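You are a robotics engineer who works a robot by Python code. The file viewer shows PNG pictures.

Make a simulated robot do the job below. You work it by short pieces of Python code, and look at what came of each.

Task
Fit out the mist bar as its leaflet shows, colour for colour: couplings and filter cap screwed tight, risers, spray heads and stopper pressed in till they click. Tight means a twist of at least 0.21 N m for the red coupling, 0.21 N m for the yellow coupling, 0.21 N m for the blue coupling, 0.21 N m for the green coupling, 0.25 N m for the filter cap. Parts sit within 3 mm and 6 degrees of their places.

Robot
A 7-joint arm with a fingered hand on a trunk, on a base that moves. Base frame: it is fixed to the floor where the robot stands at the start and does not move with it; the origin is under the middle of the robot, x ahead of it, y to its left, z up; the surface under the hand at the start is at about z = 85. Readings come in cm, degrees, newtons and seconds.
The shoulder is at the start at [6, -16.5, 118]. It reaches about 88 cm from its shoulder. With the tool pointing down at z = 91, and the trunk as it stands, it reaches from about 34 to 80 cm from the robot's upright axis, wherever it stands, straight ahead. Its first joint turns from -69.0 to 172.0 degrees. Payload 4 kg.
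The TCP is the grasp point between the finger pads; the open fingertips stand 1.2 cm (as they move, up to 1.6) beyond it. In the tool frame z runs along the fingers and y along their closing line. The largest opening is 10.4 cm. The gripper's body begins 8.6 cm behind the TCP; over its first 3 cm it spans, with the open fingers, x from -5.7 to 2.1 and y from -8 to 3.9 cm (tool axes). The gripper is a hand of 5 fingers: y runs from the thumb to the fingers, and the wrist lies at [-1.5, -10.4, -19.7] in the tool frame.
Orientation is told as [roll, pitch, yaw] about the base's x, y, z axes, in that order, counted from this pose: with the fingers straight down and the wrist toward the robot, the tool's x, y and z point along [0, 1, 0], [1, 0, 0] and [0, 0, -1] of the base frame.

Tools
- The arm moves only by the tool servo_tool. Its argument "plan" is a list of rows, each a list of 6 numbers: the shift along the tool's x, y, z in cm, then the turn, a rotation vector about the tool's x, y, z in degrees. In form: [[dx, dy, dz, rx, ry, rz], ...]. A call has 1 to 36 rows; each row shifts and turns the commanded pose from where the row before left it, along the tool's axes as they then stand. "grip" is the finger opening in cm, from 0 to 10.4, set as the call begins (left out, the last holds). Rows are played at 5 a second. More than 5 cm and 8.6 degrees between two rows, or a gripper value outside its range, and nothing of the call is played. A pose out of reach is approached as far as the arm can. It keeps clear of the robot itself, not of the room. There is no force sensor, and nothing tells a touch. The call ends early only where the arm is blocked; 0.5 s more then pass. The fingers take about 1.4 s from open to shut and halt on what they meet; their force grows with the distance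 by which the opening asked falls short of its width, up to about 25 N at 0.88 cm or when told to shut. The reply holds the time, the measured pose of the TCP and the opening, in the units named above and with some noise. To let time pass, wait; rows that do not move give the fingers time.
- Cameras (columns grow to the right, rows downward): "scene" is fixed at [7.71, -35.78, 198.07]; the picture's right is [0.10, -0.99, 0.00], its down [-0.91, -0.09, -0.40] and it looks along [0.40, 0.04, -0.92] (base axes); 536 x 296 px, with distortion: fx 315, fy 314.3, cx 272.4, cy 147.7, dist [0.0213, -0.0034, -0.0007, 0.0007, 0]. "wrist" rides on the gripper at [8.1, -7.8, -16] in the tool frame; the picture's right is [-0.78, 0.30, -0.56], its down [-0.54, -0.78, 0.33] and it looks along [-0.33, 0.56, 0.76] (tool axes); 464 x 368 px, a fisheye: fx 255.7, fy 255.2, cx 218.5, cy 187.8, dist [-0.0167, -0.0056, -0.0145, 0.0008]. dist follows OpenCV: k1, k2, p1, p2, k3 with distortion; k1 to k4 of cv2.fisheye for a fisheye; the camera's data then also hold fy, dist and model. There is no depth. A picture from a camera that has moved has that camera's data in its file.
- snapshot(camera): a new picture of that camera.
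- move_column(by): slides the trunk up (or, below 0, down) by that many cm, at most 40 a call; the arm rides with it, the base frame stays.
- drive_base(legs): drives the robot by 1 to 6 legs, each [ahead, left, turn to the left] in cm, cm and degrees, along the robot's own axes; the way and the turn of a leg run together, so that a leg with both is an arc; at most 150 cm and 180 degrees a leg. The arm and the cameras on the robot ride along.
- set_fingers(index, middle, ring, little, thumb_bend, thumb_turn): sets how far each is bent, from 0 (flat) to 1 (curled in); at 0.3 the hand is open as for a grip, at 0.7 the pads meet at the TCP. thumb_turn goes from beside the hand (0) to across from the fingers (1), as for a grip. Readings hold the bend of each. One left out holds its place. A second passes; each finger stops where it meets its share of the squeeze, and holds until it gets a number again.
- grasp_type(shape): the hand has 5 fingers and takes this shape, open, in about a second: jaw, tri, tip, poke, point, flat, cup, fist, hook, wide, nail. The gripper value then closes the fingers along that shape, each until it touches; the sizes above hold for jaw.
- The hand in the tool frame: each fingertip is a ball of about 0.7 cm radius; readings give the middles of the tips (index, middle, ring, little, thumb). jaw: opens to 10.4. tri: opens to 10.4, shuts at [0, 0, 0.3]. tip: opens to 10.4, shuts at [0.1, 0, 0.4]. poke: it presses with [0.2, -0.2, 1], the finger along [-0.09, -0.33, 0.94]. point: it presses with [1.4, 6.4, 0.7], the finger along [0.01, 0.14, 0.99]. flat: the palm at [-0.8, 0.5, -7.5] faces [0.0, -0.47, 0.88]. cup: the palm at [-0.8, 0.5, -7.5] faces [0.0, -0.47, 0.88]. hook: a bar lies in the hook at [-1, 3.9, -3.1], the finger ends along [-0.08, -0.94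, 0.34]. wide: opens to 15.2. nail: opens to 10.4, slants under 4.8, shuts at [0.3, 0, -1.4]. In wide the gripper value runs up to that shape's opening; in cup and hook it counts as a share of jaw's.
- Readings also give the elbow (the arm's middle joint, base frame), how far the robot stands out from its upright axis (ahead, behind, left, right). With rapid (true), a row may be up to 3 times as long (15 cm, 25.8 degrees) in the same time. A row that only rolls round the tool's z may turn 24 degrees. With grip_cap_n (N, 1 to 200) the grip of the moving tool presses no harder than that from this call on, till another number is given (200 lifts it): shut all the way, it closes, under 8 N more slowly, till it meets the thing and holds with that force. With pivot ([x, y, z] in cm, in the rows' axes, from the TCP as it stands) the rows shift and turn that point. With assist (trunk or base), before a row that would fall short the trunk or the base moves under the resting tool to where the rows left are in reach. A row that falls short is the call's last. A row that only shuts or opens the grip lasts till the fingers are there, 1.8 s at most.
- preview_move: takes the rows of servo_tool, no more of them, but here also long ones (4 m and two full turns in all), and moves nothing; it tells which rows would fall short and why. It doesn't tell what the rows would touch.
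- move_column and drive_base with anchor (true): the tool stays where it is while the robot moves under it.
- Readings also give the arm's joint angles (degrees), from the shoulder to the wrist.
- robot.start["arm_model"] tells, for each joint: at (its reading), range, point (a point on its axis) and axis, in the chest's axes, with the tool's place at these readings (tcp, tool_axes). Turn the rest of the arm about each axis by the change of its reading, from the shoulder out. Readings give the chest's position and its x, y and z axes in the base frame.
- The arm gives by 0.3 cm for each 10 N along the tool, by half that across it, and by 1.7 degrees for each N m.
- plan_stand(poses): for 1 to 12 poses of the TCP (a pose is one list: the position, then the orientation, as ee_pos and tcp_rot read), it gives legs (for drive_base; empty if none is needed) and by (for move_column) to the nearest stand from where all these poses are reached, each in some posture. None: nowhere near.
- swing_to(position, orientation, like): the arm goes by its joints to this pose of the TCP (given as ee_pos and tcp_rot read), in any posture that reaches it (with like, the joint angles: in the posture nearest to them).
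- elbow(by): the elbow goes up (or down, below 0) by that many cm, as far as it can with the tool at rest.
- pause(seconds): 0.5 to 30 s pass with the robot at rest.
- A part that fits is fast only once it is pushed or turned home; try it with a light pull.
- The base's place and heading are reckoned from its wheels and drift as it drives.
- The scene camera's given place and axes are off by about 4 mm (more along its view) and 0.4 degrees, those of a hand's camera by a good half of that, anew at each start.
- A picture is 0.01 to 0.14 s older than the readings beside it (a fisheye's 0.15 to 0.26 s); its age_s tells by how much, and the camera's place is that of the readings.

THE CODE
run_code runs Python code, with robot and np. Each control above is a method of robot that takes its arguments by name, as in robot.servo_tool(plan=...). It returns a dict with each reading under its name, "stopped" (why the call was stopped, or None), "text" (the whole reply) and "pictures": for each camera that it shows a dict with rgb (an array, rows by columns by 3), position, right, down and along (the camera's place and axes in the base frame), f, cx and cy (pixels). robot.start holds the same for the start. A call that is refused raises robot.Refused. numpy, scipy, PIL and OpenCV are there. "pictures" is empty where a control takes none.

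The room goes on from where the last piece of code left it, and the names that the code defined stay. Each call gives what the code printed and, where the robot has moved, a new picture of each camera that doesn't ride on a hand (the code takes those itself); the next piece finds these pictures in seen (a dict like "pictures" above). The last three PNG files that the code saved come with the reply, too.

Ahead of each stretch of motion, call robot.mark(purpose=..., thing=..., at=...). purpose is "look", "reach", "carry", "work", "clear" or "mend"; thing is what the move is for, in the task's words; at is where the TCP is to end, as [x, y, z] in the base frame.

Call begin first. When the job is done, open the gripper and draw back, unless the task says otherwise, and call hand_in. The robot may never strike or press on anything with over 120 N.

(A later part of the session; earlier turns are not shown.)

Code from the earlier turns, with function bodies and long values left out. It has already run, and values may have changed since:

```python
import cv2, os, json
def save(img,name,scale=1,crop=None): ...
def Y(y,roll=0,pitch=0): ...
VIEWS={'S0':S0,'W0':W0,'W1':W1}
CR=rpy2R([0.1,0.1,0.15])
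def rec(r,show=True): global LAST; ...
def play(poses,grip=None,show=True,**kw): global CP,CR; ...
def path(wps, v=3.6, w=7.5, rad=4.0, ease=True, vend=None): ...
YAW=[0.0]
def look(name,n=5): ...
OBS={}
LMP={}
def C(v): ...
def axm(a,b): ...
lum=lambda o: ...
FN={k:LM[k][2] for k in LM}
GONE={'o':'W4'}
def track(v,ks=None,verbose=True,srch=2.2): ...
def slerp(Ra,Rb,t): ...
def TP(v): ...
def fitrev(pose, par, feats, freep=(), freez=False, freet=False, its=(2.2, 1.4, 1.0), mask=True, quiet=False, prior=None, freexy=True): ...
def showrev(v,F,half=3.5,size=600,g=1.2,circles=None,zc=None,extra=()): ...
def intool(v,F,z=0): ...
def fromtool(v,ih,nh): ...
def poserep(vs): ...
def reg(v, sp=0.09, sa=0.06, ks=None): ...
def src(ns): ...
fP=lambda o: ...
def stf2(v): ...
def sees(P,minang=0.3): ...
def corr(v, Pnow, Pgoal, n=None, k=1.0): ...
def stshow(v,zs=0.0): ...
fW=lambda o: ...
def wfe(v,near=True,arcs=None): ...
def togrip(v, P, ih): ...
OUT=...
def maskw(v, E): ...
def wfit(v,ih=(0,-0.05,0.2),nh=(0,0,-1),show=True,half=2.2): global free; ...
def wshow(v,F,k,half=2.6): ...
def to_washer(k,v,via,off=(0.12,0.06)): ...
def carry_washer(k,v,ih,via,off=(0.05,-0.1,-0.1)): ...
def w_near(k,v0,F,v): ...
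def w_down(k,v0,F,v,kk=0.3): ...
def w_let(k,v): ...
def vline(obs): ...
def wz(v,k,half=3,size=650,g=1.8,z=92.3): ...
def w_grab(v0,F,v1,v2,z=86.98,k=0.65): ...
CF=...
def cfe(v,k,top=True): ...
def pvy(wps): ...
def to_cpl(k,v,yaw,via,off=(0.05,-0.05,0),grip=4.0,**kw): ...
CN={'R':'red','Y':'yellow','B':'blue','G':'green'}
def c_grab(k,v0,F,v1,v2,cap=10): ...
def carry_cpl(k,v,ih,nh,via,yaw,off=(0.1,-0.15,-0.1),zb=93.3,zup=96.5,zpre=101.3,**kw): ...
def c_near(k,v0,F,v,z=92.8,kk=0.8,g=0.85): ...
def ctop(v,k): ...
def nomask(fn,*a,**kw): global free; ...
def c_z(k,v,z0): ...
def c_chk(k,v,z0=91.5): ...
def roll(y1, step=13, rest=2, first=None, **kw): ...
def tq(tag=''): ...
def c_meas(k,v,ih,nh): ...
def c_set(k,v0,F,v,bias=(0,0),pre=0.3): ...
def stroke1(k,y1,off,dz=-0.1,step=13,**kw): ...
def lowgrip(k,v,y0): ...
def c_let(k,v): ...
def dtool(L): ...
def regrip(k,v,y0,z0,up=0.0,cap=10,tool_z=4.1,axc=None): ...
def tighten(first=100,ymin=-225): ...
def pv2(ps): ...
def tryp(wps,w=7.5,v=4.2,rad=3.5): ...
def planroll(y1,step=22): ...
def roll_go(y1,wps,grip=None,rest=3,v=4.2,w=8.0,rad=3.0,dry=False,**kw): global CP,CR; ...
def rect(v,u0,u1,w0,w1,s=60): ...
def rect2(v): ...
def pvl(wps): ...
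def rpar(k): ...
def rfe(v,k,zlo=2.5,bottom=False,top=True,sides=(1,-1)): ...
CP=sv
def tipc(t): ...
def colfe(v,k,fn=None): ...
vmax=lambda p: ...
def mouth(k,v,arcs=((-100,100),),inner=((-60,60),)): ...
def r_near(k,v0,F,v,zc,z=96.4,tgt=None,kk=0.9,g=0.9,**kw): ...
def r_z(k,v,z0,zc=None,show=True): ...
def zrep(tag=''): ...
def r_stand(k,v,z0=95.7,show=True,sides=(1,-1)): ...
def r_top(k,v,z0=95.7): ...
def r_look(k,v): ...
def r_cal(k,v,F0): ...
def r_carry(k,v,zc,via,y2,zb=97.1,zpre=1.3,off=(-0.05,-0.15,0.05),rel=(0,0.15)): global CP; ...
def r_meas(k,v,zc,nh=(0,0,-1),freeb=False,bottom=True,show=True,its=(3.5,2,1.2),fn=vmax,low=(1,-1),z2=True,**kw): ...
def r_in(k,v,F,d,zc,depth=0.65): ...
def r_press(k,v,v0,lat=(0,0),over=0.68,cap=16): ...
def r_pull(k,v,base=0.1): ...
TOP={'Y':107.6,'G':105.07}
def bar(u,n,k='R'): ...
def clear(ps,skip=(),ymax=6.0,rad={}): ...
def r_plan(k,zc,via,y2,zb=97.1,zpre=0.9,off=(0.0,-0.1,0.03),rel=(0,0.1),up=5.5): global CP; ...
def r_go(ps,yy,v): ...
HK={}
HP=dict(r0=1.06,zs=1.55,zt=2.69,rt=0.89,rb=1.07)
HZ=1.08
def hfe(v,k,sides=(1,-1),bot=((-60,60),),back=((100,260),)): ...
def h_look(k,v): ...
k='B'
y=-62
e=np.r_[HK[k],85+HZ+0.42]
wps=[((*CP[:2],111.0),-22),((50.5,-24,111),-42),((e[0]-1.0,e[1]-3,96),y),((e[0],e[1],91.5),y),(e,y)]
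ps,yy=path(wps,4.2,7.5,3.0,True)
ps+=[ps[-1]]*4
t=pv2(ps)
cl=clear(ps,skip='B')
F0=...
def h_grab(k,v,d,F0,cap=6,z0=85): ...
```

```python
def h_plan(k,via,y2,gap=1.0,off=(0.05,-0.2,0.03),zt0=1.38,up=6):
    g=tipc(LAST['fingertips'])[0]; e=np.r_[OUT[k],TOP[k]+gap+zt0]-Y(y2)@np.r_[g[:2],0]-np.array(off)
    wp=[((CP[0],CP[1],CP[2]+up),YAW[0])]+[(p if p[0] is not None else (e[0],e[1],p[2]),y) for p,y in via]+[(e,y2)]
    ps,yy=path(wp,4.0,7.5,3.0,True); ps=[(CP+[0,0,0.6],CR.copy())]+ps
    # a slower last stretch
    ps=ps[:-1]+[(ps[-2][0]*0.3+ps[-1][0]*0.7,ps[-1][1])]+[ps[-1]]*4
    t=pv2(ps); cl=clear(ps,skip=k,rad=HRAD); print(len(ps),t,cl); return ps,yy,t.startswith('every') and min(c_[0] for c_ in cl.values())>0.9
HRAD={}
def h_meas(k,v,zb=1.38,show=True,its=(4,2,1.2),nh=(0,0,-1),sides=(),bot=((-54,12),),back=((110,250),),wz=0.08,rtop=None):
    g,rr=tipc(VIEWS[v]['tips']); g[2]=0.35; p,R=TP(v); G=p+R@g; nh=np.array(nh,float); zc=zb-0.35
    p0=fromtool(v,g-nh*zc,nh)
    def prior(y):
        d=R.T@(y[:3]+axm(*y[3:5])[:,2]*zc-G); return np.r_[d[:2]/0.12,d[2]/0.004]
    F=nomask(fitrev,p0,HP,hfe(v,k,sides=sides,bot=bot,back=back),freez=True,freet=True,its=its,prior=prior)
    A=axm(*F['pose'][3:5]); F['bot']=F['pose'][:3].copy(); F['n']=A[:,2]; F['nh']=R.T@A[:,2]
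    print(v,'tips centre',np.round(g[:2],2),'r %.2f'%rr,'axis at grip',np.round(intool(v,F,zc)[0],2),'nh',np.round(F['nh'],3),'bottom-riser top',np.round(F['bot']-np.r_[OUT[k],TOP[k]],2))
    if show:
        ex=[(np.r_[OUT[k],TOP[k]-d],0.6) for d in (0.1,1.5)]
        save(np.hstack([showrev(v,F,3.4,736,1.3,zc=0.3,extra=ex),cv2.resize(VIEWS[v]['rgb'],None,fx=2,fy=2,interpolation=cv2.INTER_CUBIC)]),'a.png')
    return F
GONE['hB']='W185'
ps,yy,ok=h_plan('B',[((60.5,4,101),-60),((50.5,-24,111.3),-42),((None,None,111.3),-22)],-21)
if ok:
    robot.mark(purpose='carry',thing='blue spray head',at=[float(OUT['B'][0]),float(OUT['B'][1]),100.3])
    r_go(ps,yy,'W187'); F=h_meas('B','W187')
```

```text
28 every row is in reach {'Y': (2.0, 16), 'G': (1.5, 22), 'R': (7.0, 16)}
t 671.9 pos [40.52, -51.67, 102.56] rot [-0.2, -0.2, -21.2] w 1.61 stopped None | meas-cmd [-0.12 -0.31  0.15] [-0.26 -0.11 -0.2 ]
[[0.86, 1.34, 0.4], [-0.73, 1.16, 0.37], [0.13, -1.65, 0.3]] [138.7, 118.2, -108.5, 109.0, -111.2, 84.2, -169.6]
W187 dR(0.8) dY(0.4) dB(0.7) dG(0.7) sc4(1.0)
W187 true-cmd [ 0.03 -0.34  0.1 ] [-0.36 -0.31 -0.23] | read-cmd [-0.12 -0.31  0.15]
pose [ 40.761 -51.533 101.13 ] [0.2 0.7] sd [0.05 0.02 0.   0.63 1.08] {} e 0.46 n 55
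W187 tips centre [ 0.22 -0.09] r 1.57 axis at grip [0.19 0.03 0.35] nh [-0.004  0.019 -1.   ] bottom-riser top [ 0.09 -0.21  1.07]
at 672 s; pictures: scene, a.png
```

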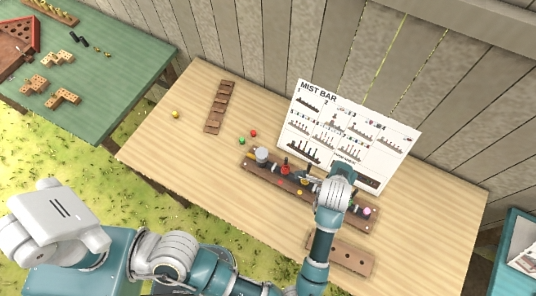

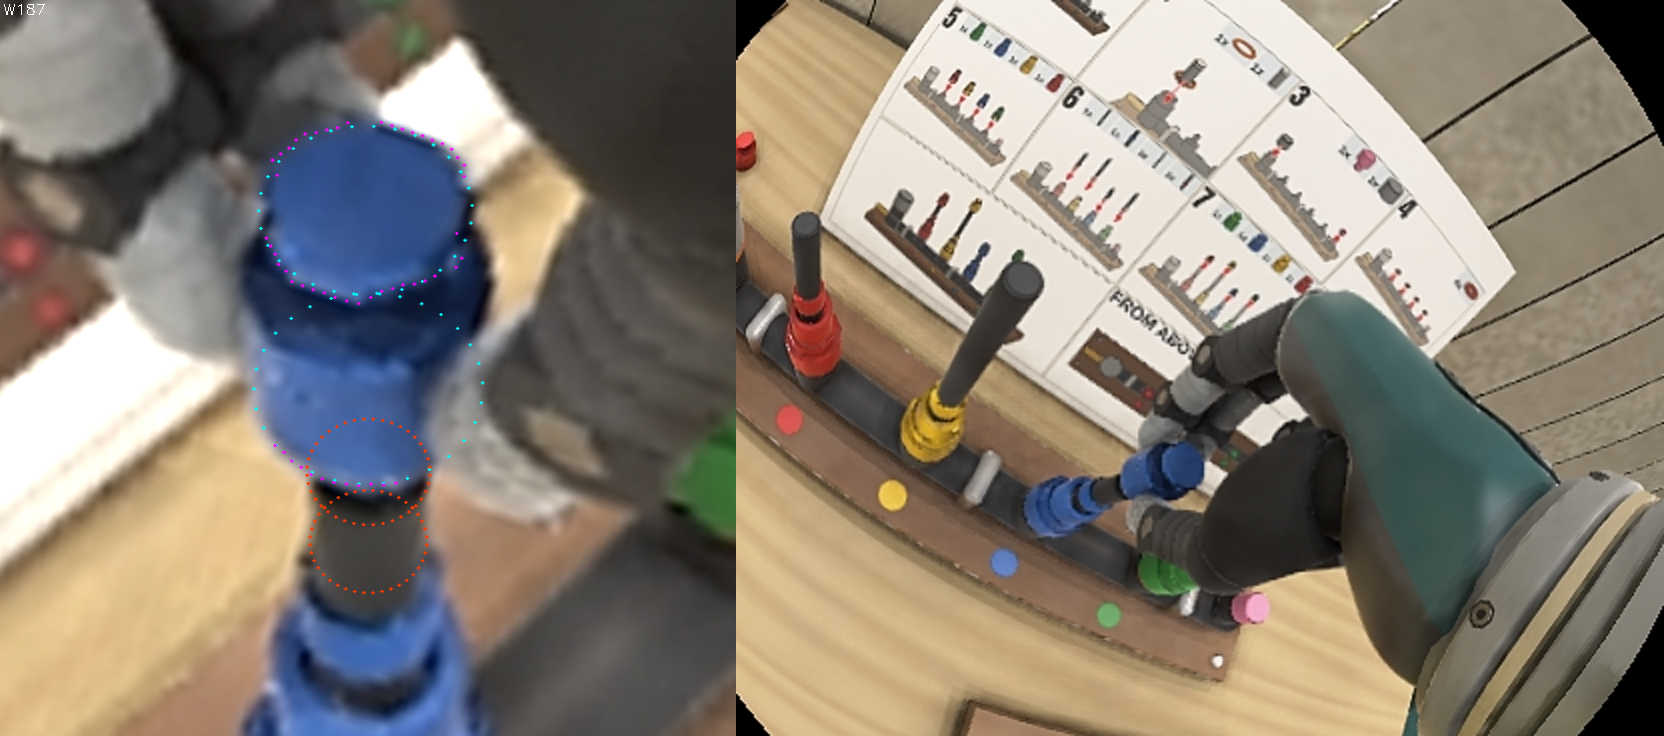

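```python
def h_near(k,v0,F,v,gap=0.3,g=0.85,kk=0.0,bias=(0,0),**kw):
    P=F['bot']; goal=np.r_[P[:2]+(OUT[k]+np.array(bias)-P[:2])*g,TOP[k]+gap]
    p1,R1=corr(v0,P,goal,F['n'],kk); p0,R0=CP.copy(),CR.copy(); dz=p1[2]-p0[2]
    ps=[(p0+(p1-p0)*a+[0,0,dz*(b-a)],slerp(R0,R1,a)) for a,b in ((0.7,0.35),(1,0.85),(1,1),(1,1),(1,1))]
    t=pv2(ps); assert t.startswith('every'),t
    r=play(ps,show=False); zrep('near'); print(r['joint angles'])
    c=look(v,5); track(v,srch=3); reg(v); poserep([v]); return h_meas(k,v,nh=F['nh'],**kw)
F2=h_near('B','W187',F,'W188',g=0.8,zb=1.35)
```

```text
near cmd z 101.64 read 101.83 (0.19) cam (0.11) xy [-0.12 -0.27] w 1.47 [[0.86, 1.34, 0.4], [-0.73, 1.16, 0.37], [-0.1, -1.68, 0.25]]
[138.0, 119.0, -109.1, 109.8, -111.6, 83.1, -169.3]
W188 dR(0.3) dY(0.7) dB(0.8) dG(0.7) sc4(0.9)
W188 true-cmd [ 0.09 -0.26  0.08] [-0.21 -0.11 -0.2 ] | read-cmd [-0.12 -0.27  0.19]
pose [ 40.719 -51.293 100.372] [-0.1  0.4] sd [0.05 0.02 0.   0.54 0.99] {} e 0.32 n 60
W188 tips centre [ 0.22 -0.12] r 1.59 axis at grip [0.17 0.01 0.35] nh [ 0.001  0.008 -1.   ] bottom-riser top [0.05 0.03 0.31]
at 673 s; pictures: scene, a.png
```

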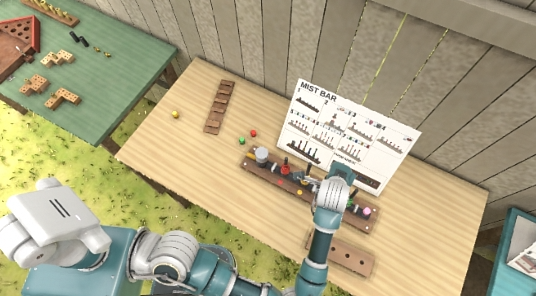

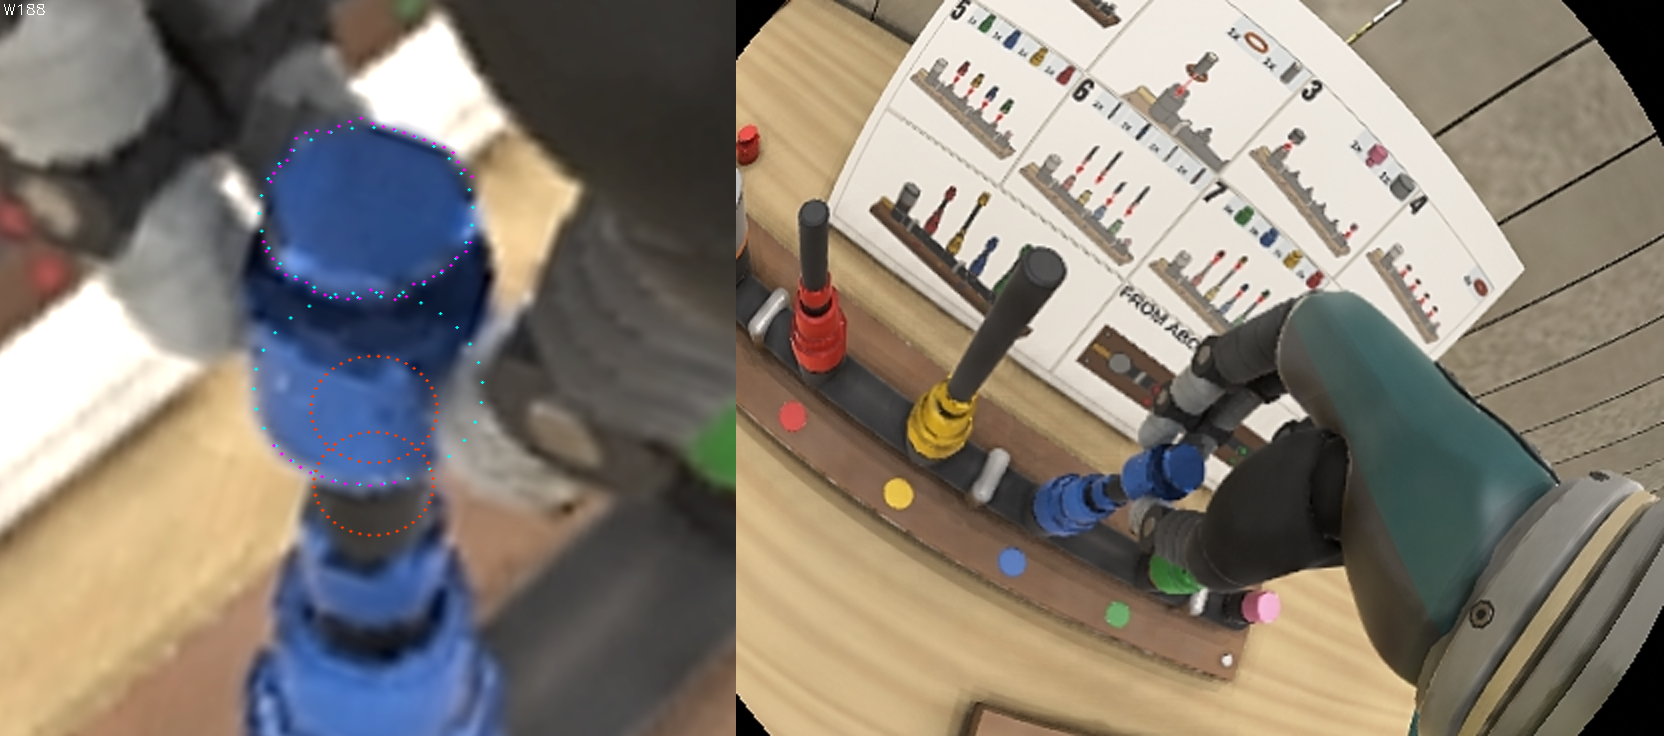

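```python
def h_z(k,v,z0,show=True,freexy=False):
    F=nomask(fitrev,[*OUT[k],z0,0,0],HP,hfe(v,k,sides=(),bot=((-54,12),),back=((110,250),)),freez=True,freexy=False,its=(3,2,1.2),quiet=True); p,R=TP(v)
    print(v,'head is on by %.2f'%(TOP[k]-F['pose'][2]),'bottom in tool',np.round(intool(v,F,0)[0],2),'e %.2f'%F['e'])
    if show: save(np.hstack([showrev(v,F,3.4,736,1.3,zc=0.8),cv2.resize(VIEWS[v]['rgb'],None,fx=2,fy=2,interpolation=cv2.INTER_CUBIC)]),'a.png')
    return F
def h_on(k,v,F,d,depth=0.6,zb=1.35):
    robot.mark(purpose='work',thing=CN[k]+' spray head',at=[float(OUT[k][0]),float(OUT[k][1]),round(TOP[k]+0.15,1)])
    p1=CP+np.r_[d,0]; D=F['bot'][2]-TOP[k]+depth
    r=play([(p1+[0,0,-a*D],CR) for a in (0.1,0.35,0.7,1,1,1,1)],show=False); zrep('on')
    c=look(v,5); track(v,srch=3); reg(v); poserep([v]); G_=h_meas(k,v,zb=zb,nh=F['nh']); h_z(k,v,G_['bot'][2],show=False); return G_
F3=h_on('B','W189',F2,(-0.04,-0.03))
```

```text
on cmd z 100.73 read 101.05 (0.32) cam (0.13) xy [-0.08 -0.16] w 1.42 [[0.86, 1.34, 0.4], [-0.83, 1.18, 0.56], [0.12, -1.52, 0.28]]
W189 dR(1.4) dY(1.4) dB(1.0) dG(0.6) sc4(0.5)
W189 true-cmd [ 0.06 -0.22  0.2 ] [-0.37 -0.32 -0.22] | read-cmd [-0.08 -0.16  0.32]
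pose [ 40.692 -51.392  99.584] [-3.4  1.2] sd [0.04 0.02 0.   0.47 0.97] {} e 0.37 n 56
W189 tips centre [0.13 0.  ] r 1.52 axis at grip [0.14 0.08 0.35] nh [ 0.059  0.006 -0.998] bottom-riser top [ 0.02 -0.07 -0.48]
W189 head is on by 0.46 bottom in tool [0.15 0.03 1.33] e 0.51
at 675 s; pictures: scene, a.png
```

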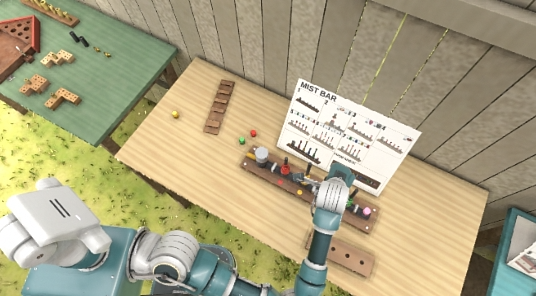

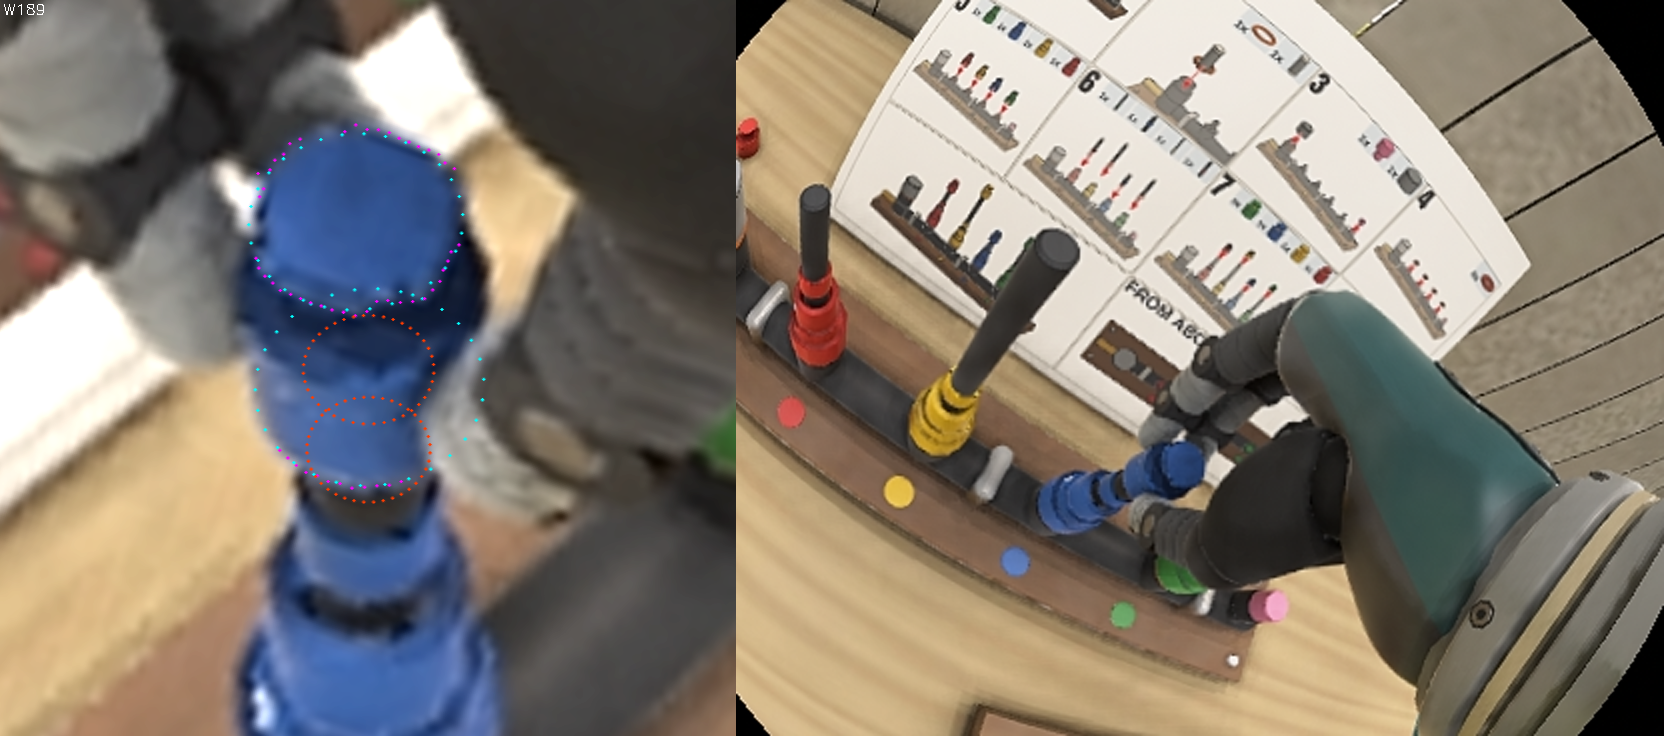

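```python
p0=CP.copy(); lat=np.array([-0.03,-0.09,0]); D=0.85
r=play([(p0+lat*min(1,a*4+0.6)+[0,0,-a*D],CR) for a in (0.0,0.1,0.3,0.55,0.8,1,1,1,1)],grip=0,grip_cap_n=16,show=False); zrep('press')
v='W190'; c=look(v,5); track(v,srch=3); reg(v); poserep([v]); F4=h_meas('B',v,zb=1.3); h_z('B',v,F4['bot'][2],show=False);
```

```text
press cmd z 99.88 read 100.19 (0.31) cam (0.28) xy [-0.06 -0.19] w 1.26 [[0.86, 1.27, 0.39], [-0.88, 1.12, 0.37], [0.0, -1.46, 0.22]]
W190 dR(0.9) dY(0.9) dB(0.5) dG(0.4) sc4(0.8)
W190 true-cmd [ 0.08 -0.2   0.3 ] [-0.24 -0.38 -0.07] | read-cmd [-0.06 -0.19  0.31]
pose [ 40.789 -51.476  98.884] [-1.7 -0.5] sd [0.06 0.03 0.   0.62 1.23] {} e 0.44 n 53
W190 tips centre [0.09 0.01] r 1.47 axis at grip [0.13 0.16 0.35] nh [ 0.023 -0.012 -1.   ] bottom-riser top [ 0.12 -0.16 -1.18]
W190 head is on by 1.00 bottom in tool [0.21 0.01 1.12] e 0.52
at 677 s; pictures: scene, a.png
```

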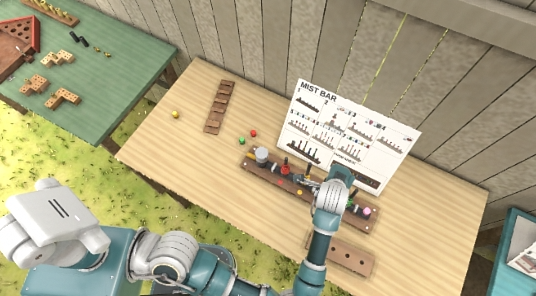

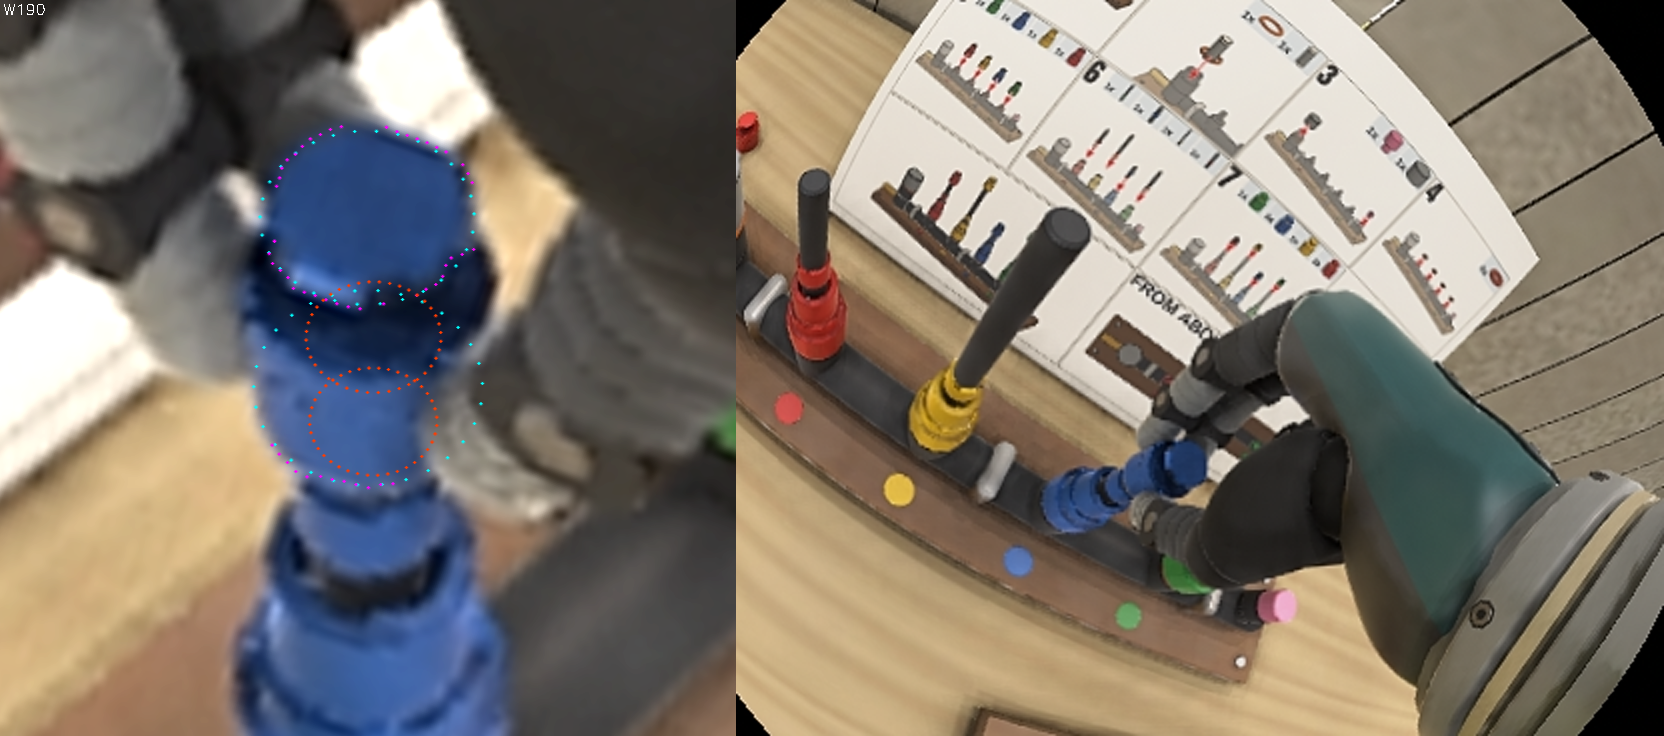

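```python
p0=CP.copy()
r=play([(p0+[0,0,-a*0.55],CR) for a in (0.25,0.6,1,1,1,1)],grip=0,grip_cap_n=20,show=False); zrep('press')
v='W191'; c=look(v,5); track(v,srch=3); reg(v); poserep([v]); F4=h_z('B',v,TOP['B']-1.15)
```

```text
press cmd z 99.33 read 100.08 (0.75) cam (0.66) xy [-0.04 -0.09] w 1.33 [[0.89, 1.33, 0.32], [-1.02, 1.15, 0.47], [0.0, -1.42, 0.18]]
W191 dR(0.7) dY(0.7) dB(0.9) dG(0.7) sc4(0.4)
W191 true-cmd [ 0.03 -0.15  0.64] [-0.45 -0.7  -0.26] | read-cmd [-0.04 -0.09  0.75]
W191 head is on by 1.10 bottom in tool [0.18 0.07 1.01] e 0.37
at 678 s; pictures: scene, a.png
```

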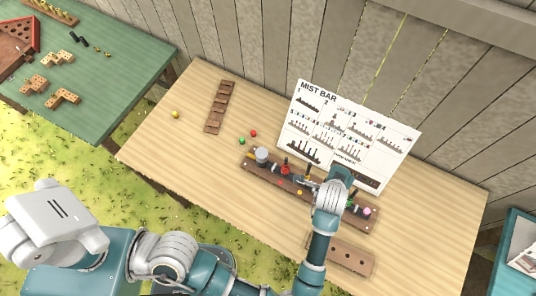

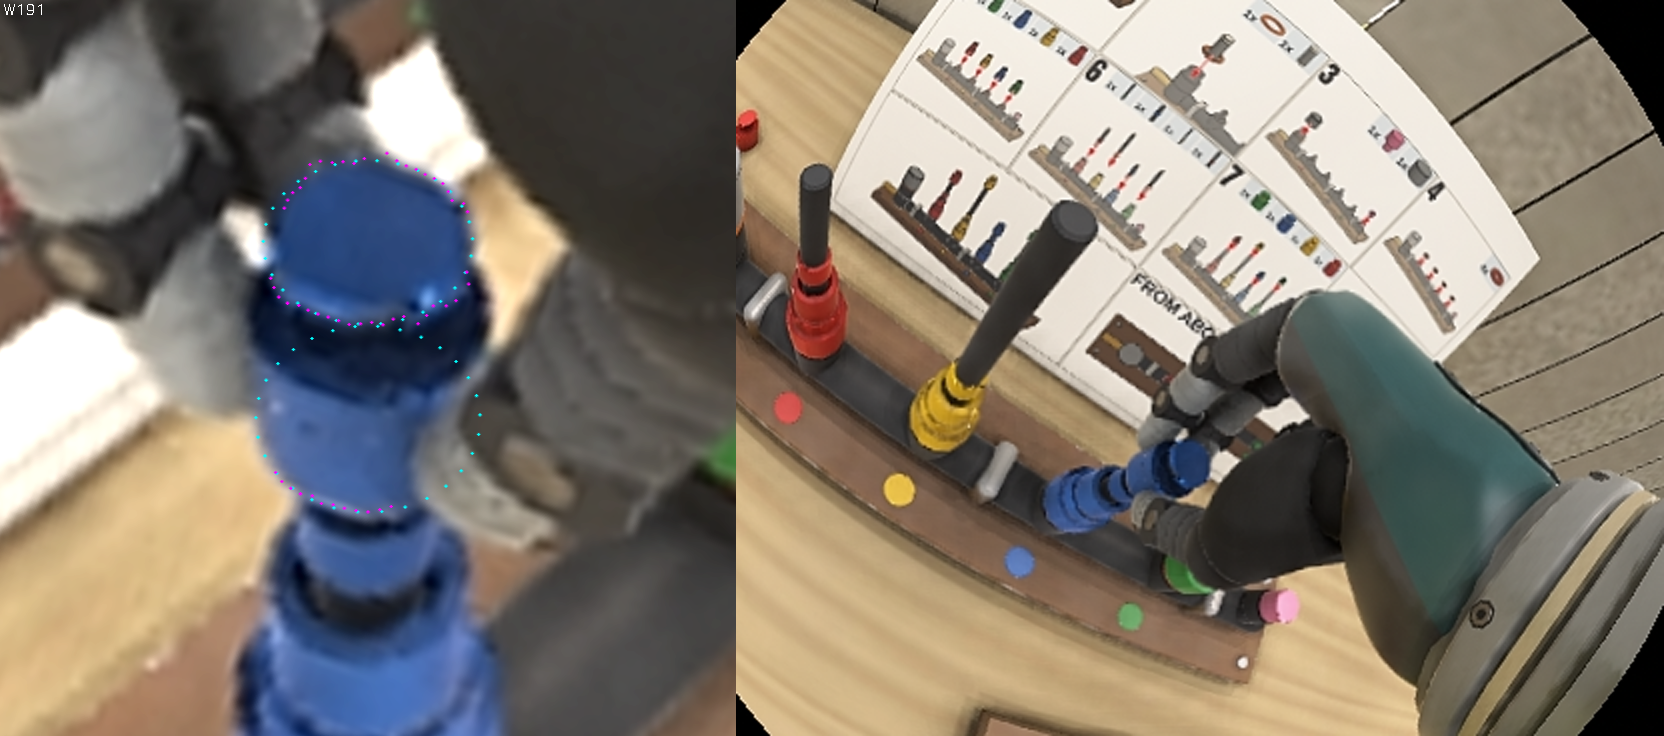

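```python
def h_pull(k,v,base=0.12):
    load=max(0,LAST['ee_pos'][2]-CP[2]-base); p1=CP.copy()
    r=play([(p1+[0,0,d*(load+0.03)],CR) for d in (0.5,1,1)],show=False); zrep('unloaded'); p1=CP.copy()
    r=play([(p1+[0,0,d],CR) for d in (0,0,0.15,0.35,0.55,0.55,0.55,0.55)],grip=0,grip_cap_n=3,show=False); zrep('pull'); print('tips',tipc(LAST['fingertips']))
    c=look(v,5); track(v,srch=3); reg(v); poserep([v]); return h_z(k,v,TOP[k]-1.0)
F5=h_pull('B','W192')
```

```text
unloaded cmd z 99.99 read 100.11 (0.12) cam (0.06) xy [-0.11 -0.24] w 1.29 [[0.89, 1.33, 0.32], [-1.02, 1.15, 0.47], [0.0, -1.46, 0.26]]
pull cmd z 100.54 read 100.53 (-0.01) cam (-0.11) xy [ 0.01 -0.24] w 1.51 [[0.81, 1.41, 0.4], [-0.84, 1.05, 0.46], [-0.08, -1.71, 0.32]]
tips (array([ 0.28085384, -0.12599677,  0.39333333]), np.float64(1.624586631243961))
W192 dR(1.0) dY(1.0) dB(0.8) dG(0.8) sc4(0.9)
W192 true-cmd [ 0.02 -0.21 -0.16] [-0.03 -0.1  -0.22] | read-cmd [ 0.01 -0.24 -0.01]
W192 head is on by 1.02 bottom in tool [0.24 0.07 1.33] e 0.73
at 680 s; pictures: scene, a.png
```

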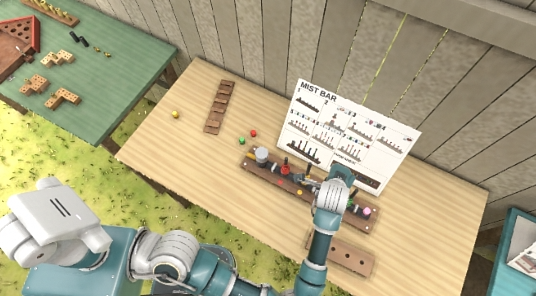

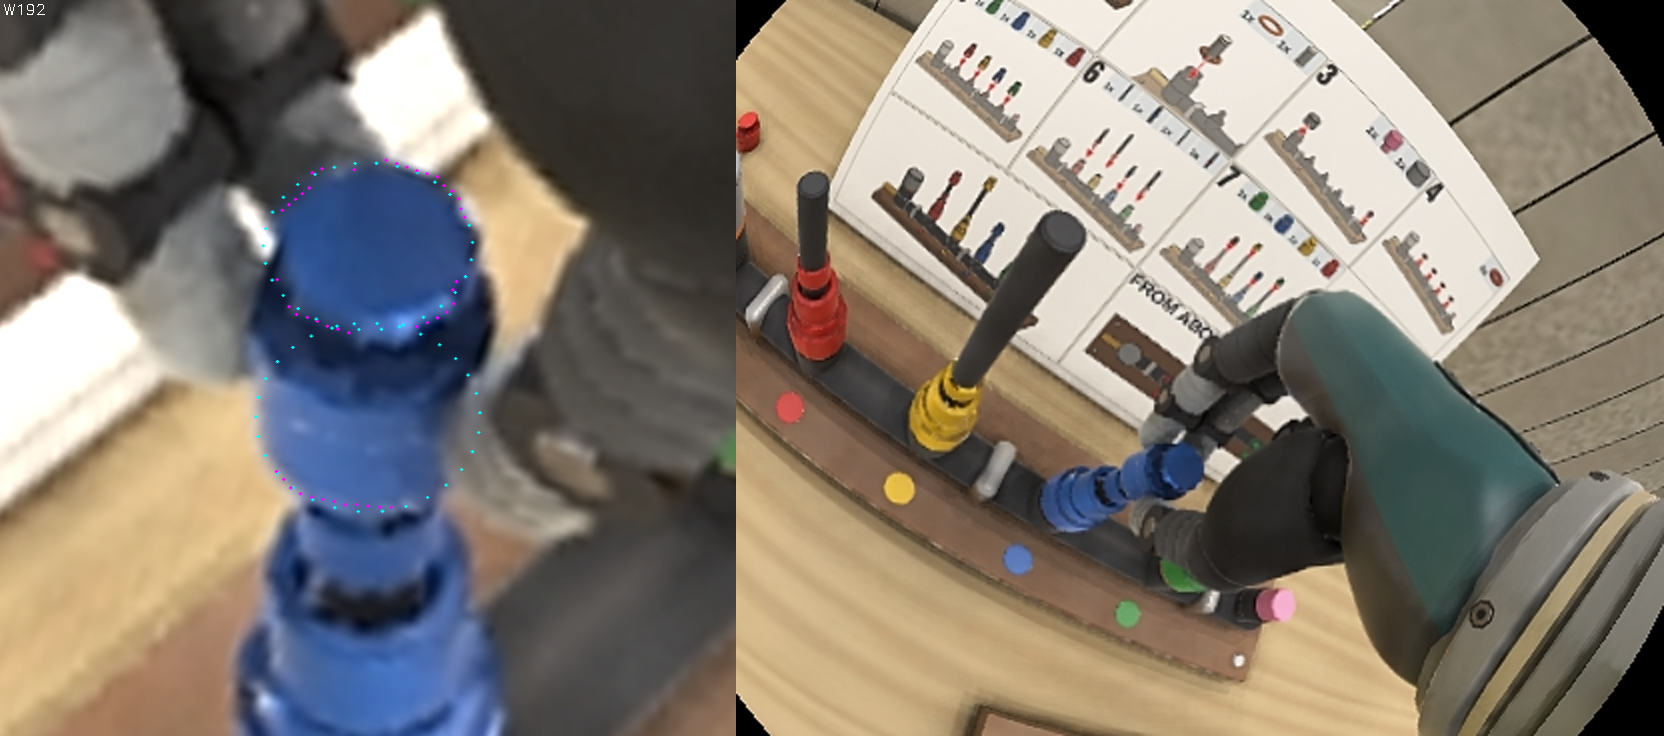

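```python
robot.mark(purpose='clear',thing='blue spray head',at=[float(OUT['B'][0]),float(OUT['B'][1]),111])
r=play([(CP.copy(),CR)]*3,grip=3.9,show=False); zrep('open')
v='W193'; c=look(v,4); track(v,srch=3); reg(v); poserep([v]); h_z('B',v,TOP['B']-1.05,show=False)
RTOP=dict(TOP); HRAD['B']=1.07
def h_reach(k,y,via,v,skip='',off=(0.1,-0.2,0.05),tops=None):
    e=np.r_[HK[k],85+HZ+0.38]-np.array(off)
    wps=via+[((e[0]-0.6,e[1]-0.8,97),y),((e[0],e[1],91.5),y),(e,y)]
    ps,yy=path(wps,4.2,7.5,3.0,True); ps+=[ps[-1]]*4; t=pv2(ps); cl=clear2(ps,skip=skip); print(len(ps),t,cl)
    if t.startswith('every') and min(c_[0] for c_ in cl.values())>1.2:
        robot.mark(purpose='reach',thing=CN[k]+' spray head',at=[float(x) for x in e])
        r=play(ps); YAW[0]=yy; print(r['joint angles']); return h_look(k,v)
    return None,None
HEADON={'B'}
def clear2(ps,skip='',ymax=6.0):
    lo=np.array([-5.8,-8.0,-12.9]); hi=np.array([2.4,ymax,1.1]); out={}
    obs={k_:(OUT[k_],96,TOP[k_]+(1.62 if k_ in HEADON else 0),1.07 if k_ in HEADON else 0.6) for k_ in TOP if k_ not in skip}; obs['cap']=(np.array([50.5,-27.85]),90,96.5,2.3)
    for k_,(xy,z0,zt,rr) in obs.items():
        Q=np.array([[*xy,z] for z in np.arange(z0,zt,0.5)]+[[*xy,zt]]); best=(99,0)
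        for i in range(len(ps)-1):
            for a in (0,0.25,0.5,0.75,1):
                p=ps[i][0]*(1-a)+ps[i+1][0]*a; R=slerp(ps[i][1],ps[i+1][1],a); q=(Q-p)@R; ex=np.maximum(0,np.maximum(lo-q,q-hi))
                d=np.hypot(np.maximum(0,np.linalg.norm(ex[:,:2],axis=1)-rr),ex[:,2]).min()
                if d<best[0]: best=(round(float(d),1),i)
        out[k_]=best
    return out
F0,ih=h_reach('G',-84,[((*CP[:2],111.0),-23),((48,-35,111),-52)],'W194',skip='B')
```

```text
open cmd z 100.54 read 100.66 (0.12) cam (0.06) xy [-0.16 -0.19] w 3.85 [[0.86, 2.57, 0.38], [-0.84, 2.6, 0.35], [-0.04, -2.72, 0.24]]
W193 dR(1.0) dY(1.3) dB(1.3) dG(1.3) sc4(1.5)
W193 true-cmd [-0.02 -0.27  0.03] [-0.06 -0.02 -0.24] | read-cmd [-0.16 -0.19  0.12]
W193 head is on by 1.04 bottom in tool [0.31 0.08 1.55] e 0.51
20 every row is in reach {'Y': (2.2, 5), 'G': (1.5, 0), 'R': (2.4, 8), 'cap': (0.2, 11)}
at 682 s; pictures: scene
```

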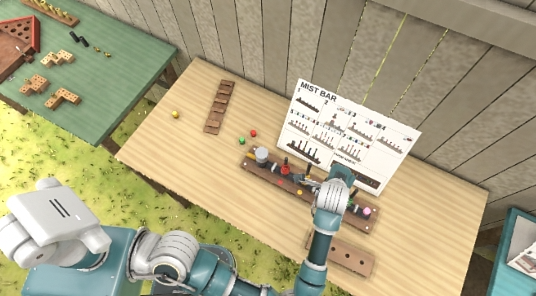

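```python
def h_reach(k,y,via,v,skip='',off=(0.1,-0.2,0.05),zpre=102):
    e=np.r_[HK[k],85+HZ+0.38]-np.array(off)
    wps=via+[((e[0],e[1],zpre),y),((e[0],e[1],91.5),y),(e,y)]
    ps,yy=path(wps,4.2,7.5,3.0,True); ps=ps[:-1]+[(ps[-2][0]*0.25+ps[-1][0]*0.75,ps[-1][1])]+[ps[-1]]*4; t=pv2(ps); cl=clear2(ps,skip=skip); print(len(ps),t,cl)
    if t.startswith('every') and min(c_[0] for c_ in cl.values())>1.2:
        robot.mark(purpose='reach',thing=CN[k]+' spray head',at=[float(x) for x in e])
        r=play(ps); YAW[0]=yy; print(r['joint angles']); return h_look(k,v)
    return None,None
F0,ih=h_reach('G',-86,[((*CP[:2],111.0),-23),((48,-35,111),-52)],'W194',skip='B')
```

```text
21 every row is in reach {'Y': (2.2, 5), 'G': (1.5, 0), 'R': (4.2, 8), 'cap': (2.0, 19)}
t 686.3 pos [59.08, -18.83, 86.43] rot [0.0, 0.1, -86.2] w 3.85 stopped None | meas-cmd [ 0.08 -0.3   0.02] [ 0.1   0.01 -0.2 ]
[99.1, 38.2, -122.8, 98.6, -107.4, 93.3, -31.5]
W194 hR(1.6)
W194 true-cmd [ 0.16 -0.26 -0.1 ] [ 0.05 -0.02 -0.17] | read-cmd [ 0.08 -0.3   0.02]
pose [ 59.158 -18.743  85.   ] [0. 0.] sd [0.01 0.01 0.   0.   0.  ] {} e 0.49 n 66
in tool [ 0.   -0.05  0.23]
at 686 s; pictures: scene, a.png
```

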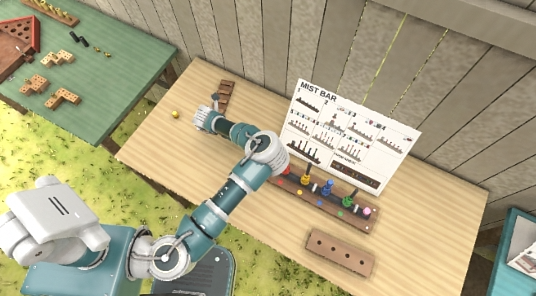

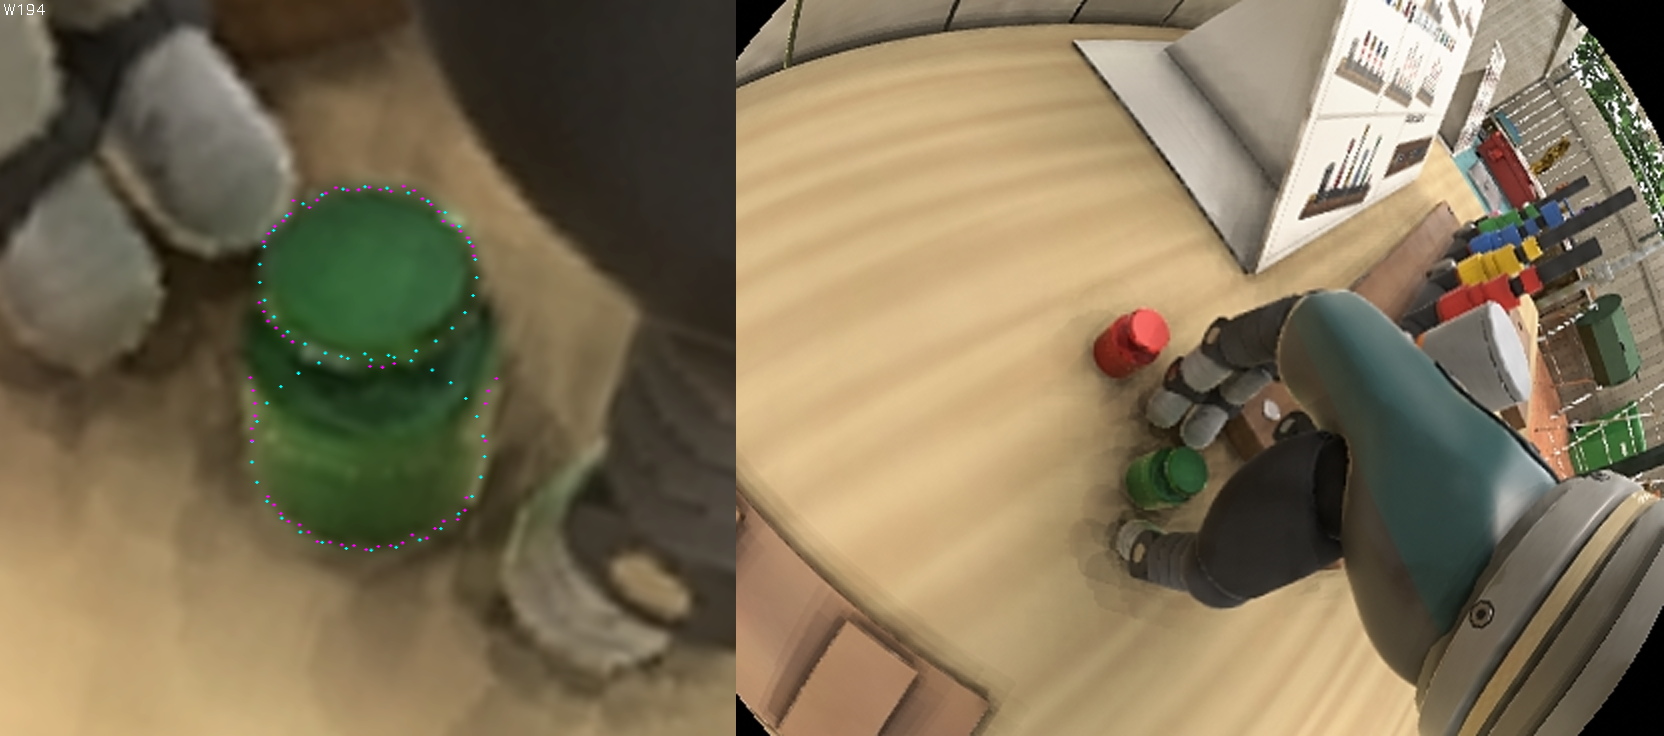

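```python
F=h_grab('G','W195',(0,0,-0.1),F0); GONE['hG']='W194'
ihg=intool(v:='W195',F,0)[0]; g,rr=tipc(LAST['fingertips']); print(ihg)
def h_plan(k,via,y2,gap=1.0,off=(0.05,-0.22,0.08),zt0=1.38,up=14):
    g=tipc(LAST['fingertips'])[0]; e=np.r_[OUT[k],TOP[k]+gap+zt0]-Y(y2)@np.r_[g[:2],0]-np.array(off)
    wp=[((CP[0],CP[1],CP[2]+up),YAW[0])]+[(p if p[0] is not None else (e[0],e[1],p[2]),y) for p,y in via]+[(e,y2)]
    ps,yy=path(wp,4.0,7.5,3.0,True); ps=[(CP+[0,0,0.6],CR.copy())]+ps
    ps=ps[:-1]+[(ps[-2][0]*0.3+ps[-1][0]*0.7,ps[-1][1])]+[ps[-1]]*4
    t=pv2(ps); cl=clear2(ps,skip=k); print(len(ps),t,cl); return ps,yy,t.startswith('every') and min(c_[0] for c_ in cl.values())>1.2
ps,yy,ok=h_plan('G',[((48.5,-34,111.3),-66),((None,None,111.3),-52)],-52)
if ok and 1.4<rr<1.75 and np.abs(g[:2]).max()<0.45:
    robot.mark(purpose='carry',thing='green spray head',at=[float(OUT['G'][0]),float(OUT['G'][1]),105.3])
    r_go(ps,yy,'W196'); F=h_meas('G','W196')
```

```text
grip cmd z 86.51 read 86.48 (-0.03) cam (-0.09) xy [ 0.07 -0.31] w 1.34 [[0.82, 1.2, 0.54], [-0.79, 1.45, 0.43], [0.03, -1.52, 0.28]]
(array([-0.18794645,  0.01802489,  0.41666667]), np.float64(1.5533902298480031))
W195 hR(0.9)
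W195 true-cmd [ 0.11 -0.29 -0.13] [ 0.03 -0.01 -0.2 ] | read-cmd [ 0.07 -0.31 -0.03]
pose [ 59.084 -18.871  85.   ] [0. 0.] sd [0.02 0.02 0.   0.   0.  ] {} e 0.48 n 46
in tool [-0.03  0.05  0.3 ]
[-0.02810883  0.04913261  1.38074735]
23 every row is in reach {'Y': (2.6, 10), 'R': (3.7, 7), 'B': (5.6, 18), 'cap': (1.8, 3)}
t 692.7 pos [37.46, -58.47, 107.33] rot [0.1, 0.0, -52.3] w 1.47 stopped None | meas-cmd [-0.2  -0.12 -0.04] [ 0.06 -0.08 -0.3 ]
[[0.9, 1.13, 0.36], [-0.89, 1.24, 0.39], [-0.03, -1.71, 0.29]] [138.0, 113.8, -101.6, 104.0, -125.1, 95.6, -147.8]
W196 dY(0.5) dB(0.5) dG(0.5) sc4(0.6)
W196 true-cmd [-0.2  -0.09 -0.08] [ 0.05 -0.07 -0.34] | read-cmd [-0.2  -0.12 -0.04]
pose [ 37.4   -58.449 105.914] [ 0.4 -1.5] sd [0.04 0.03 0.   0.68 0.97] {} e 0.33 n 50
W196 tips centre [-0.08 -0.12] r 1.59 axis at grip [-0.08 -0.04  0.35] nh [-0.024 -0.01  -1.   ] bottom-riser top [-0.18  0.25  0.84]
at 693 s; pictures: scene, a.png
```

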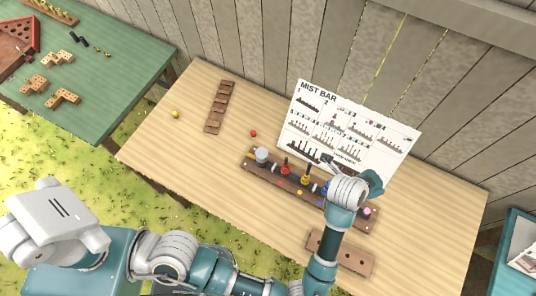

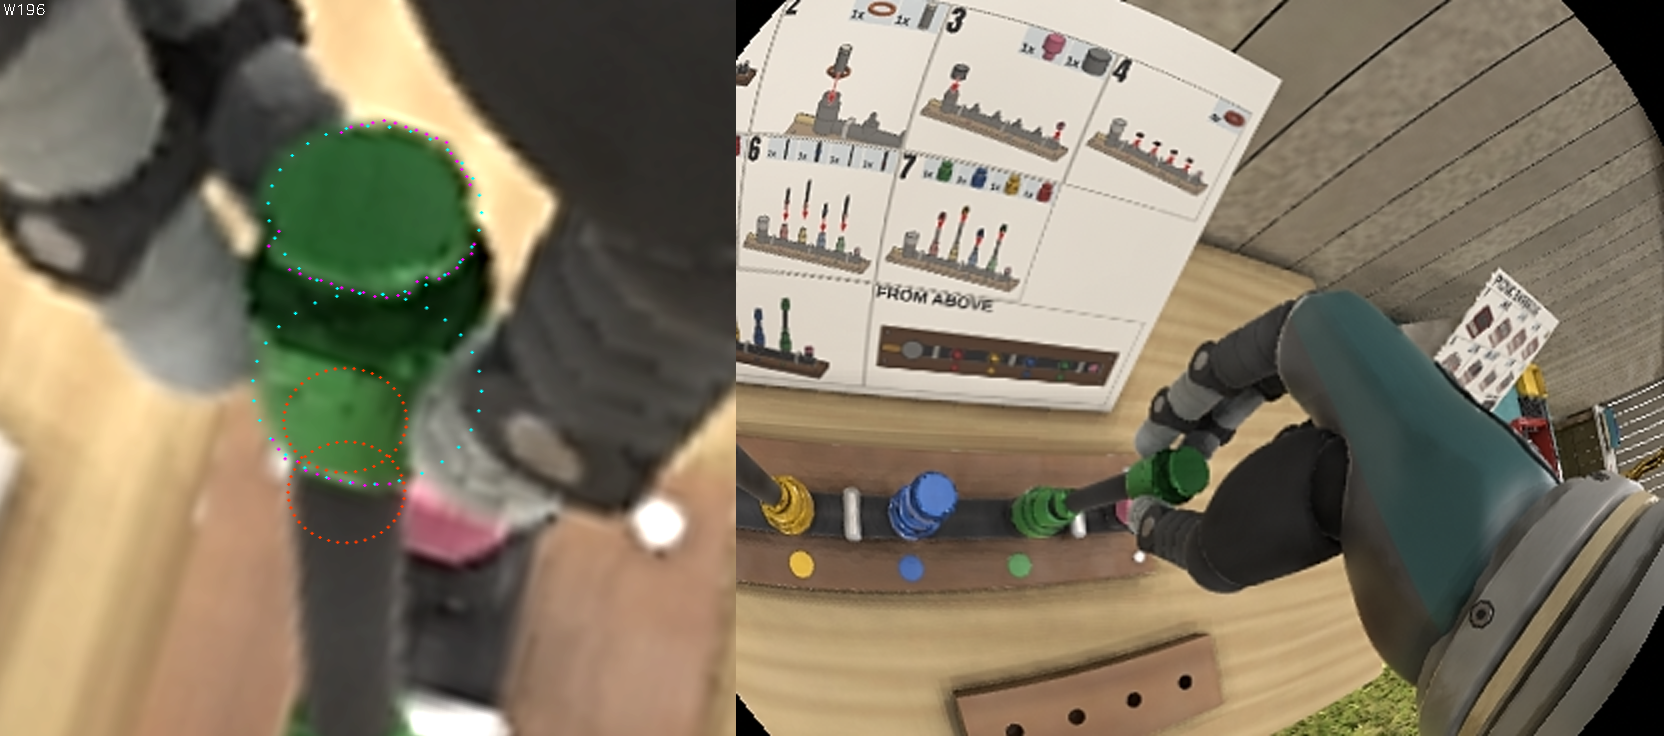

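```python
def rodoff(k,v,zr=(-4.5,-1.6)):
    F=nomask(fitrev,[*OUT[k],TOP[k],0,0],dict(r=0.585),[('s',v,zr,'r',(1,-1),0)],its=(2.5,1.5,1.2),quiet=True)
    d=C(v)['position'][:2]-OUT[k]; d/=np.linalg.norm(d); a=np.array([-d[1],d[0]]); e=(F['pose'][:2]-OUT[k])@a
    print('rod seen off by',np.round(e*a,2),'n',F['n'],'e %.2f'%F['e']); return e*a
def headoff(k,v,on=1.05):
    F=nomask(fitrev,[*OUT[k],TOP[k]-on,0,0],HP,[('c',v,'zt','rt',[(0,354)],0)],its=(2.5,1.5,1.2),quiet=True); print(k,'head seen off by',np.round(F['pose'][:2]-OUT[k],2),'n',F['n'],'e %.2f'%F['e']); return F['pose'][:2]-OUT[k]
b=rodoff('G','W196'); headoff('B','W196'); mouth('G','W196',arcs=((-80,80),),inner=((-40,40),));
F2=h_near('G','W196',F,'W197',g=0.8,bias=b); b=rodoff('G','W197'); headoff('B','W197');
```

```text
rod seen off by [-0.04  0.01] n 29 e 0.20
B head seen off by [-0.08  0.05] n 55 e 0.44
coupling seen at [-0.03  0.14] e 0.16
near cmd z 106.83 read 107.09 (0.26) cam (0.17) xy [-0.14 -0.08] w 1.47 [[0.9, 1.13, 0.36], [-0.89, 1.24, 0.39], [-0.03, -1.71, 0.29]]
[138.6, 113.6, -102.4, 103.4, -125.3, 95.3, -148.1]
W197 dY(0.9) dB(0.9) dG(0.8) sc4(0.6)
W197 true-cmd [-0.11 -0.18  0.15] [ 0.05 -0.12 -0.31] | read-cmd [-0.14 -0.08  0.26]
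pose [ 37.607 -58.744 105.597] [ 0.4 -1.5] sd [0.04 0.04 0.   0.84 1.  ] {} e 0.36 n 50
W197 tips centre [-0.08 -0.12] r 1.59 axis at grip [-0.08 -0.04  0.35] nh [-0.023 -0.011 -1.   ] bottom-riser top [ 0.03 -0.04  0.53]
rod seen off by [-0.02  0.  ] n 30 e 0.17
B head seen off by [-0.05  0.  ] n 58 e 0.63
at 694 s; pictures: scene, a.png
```

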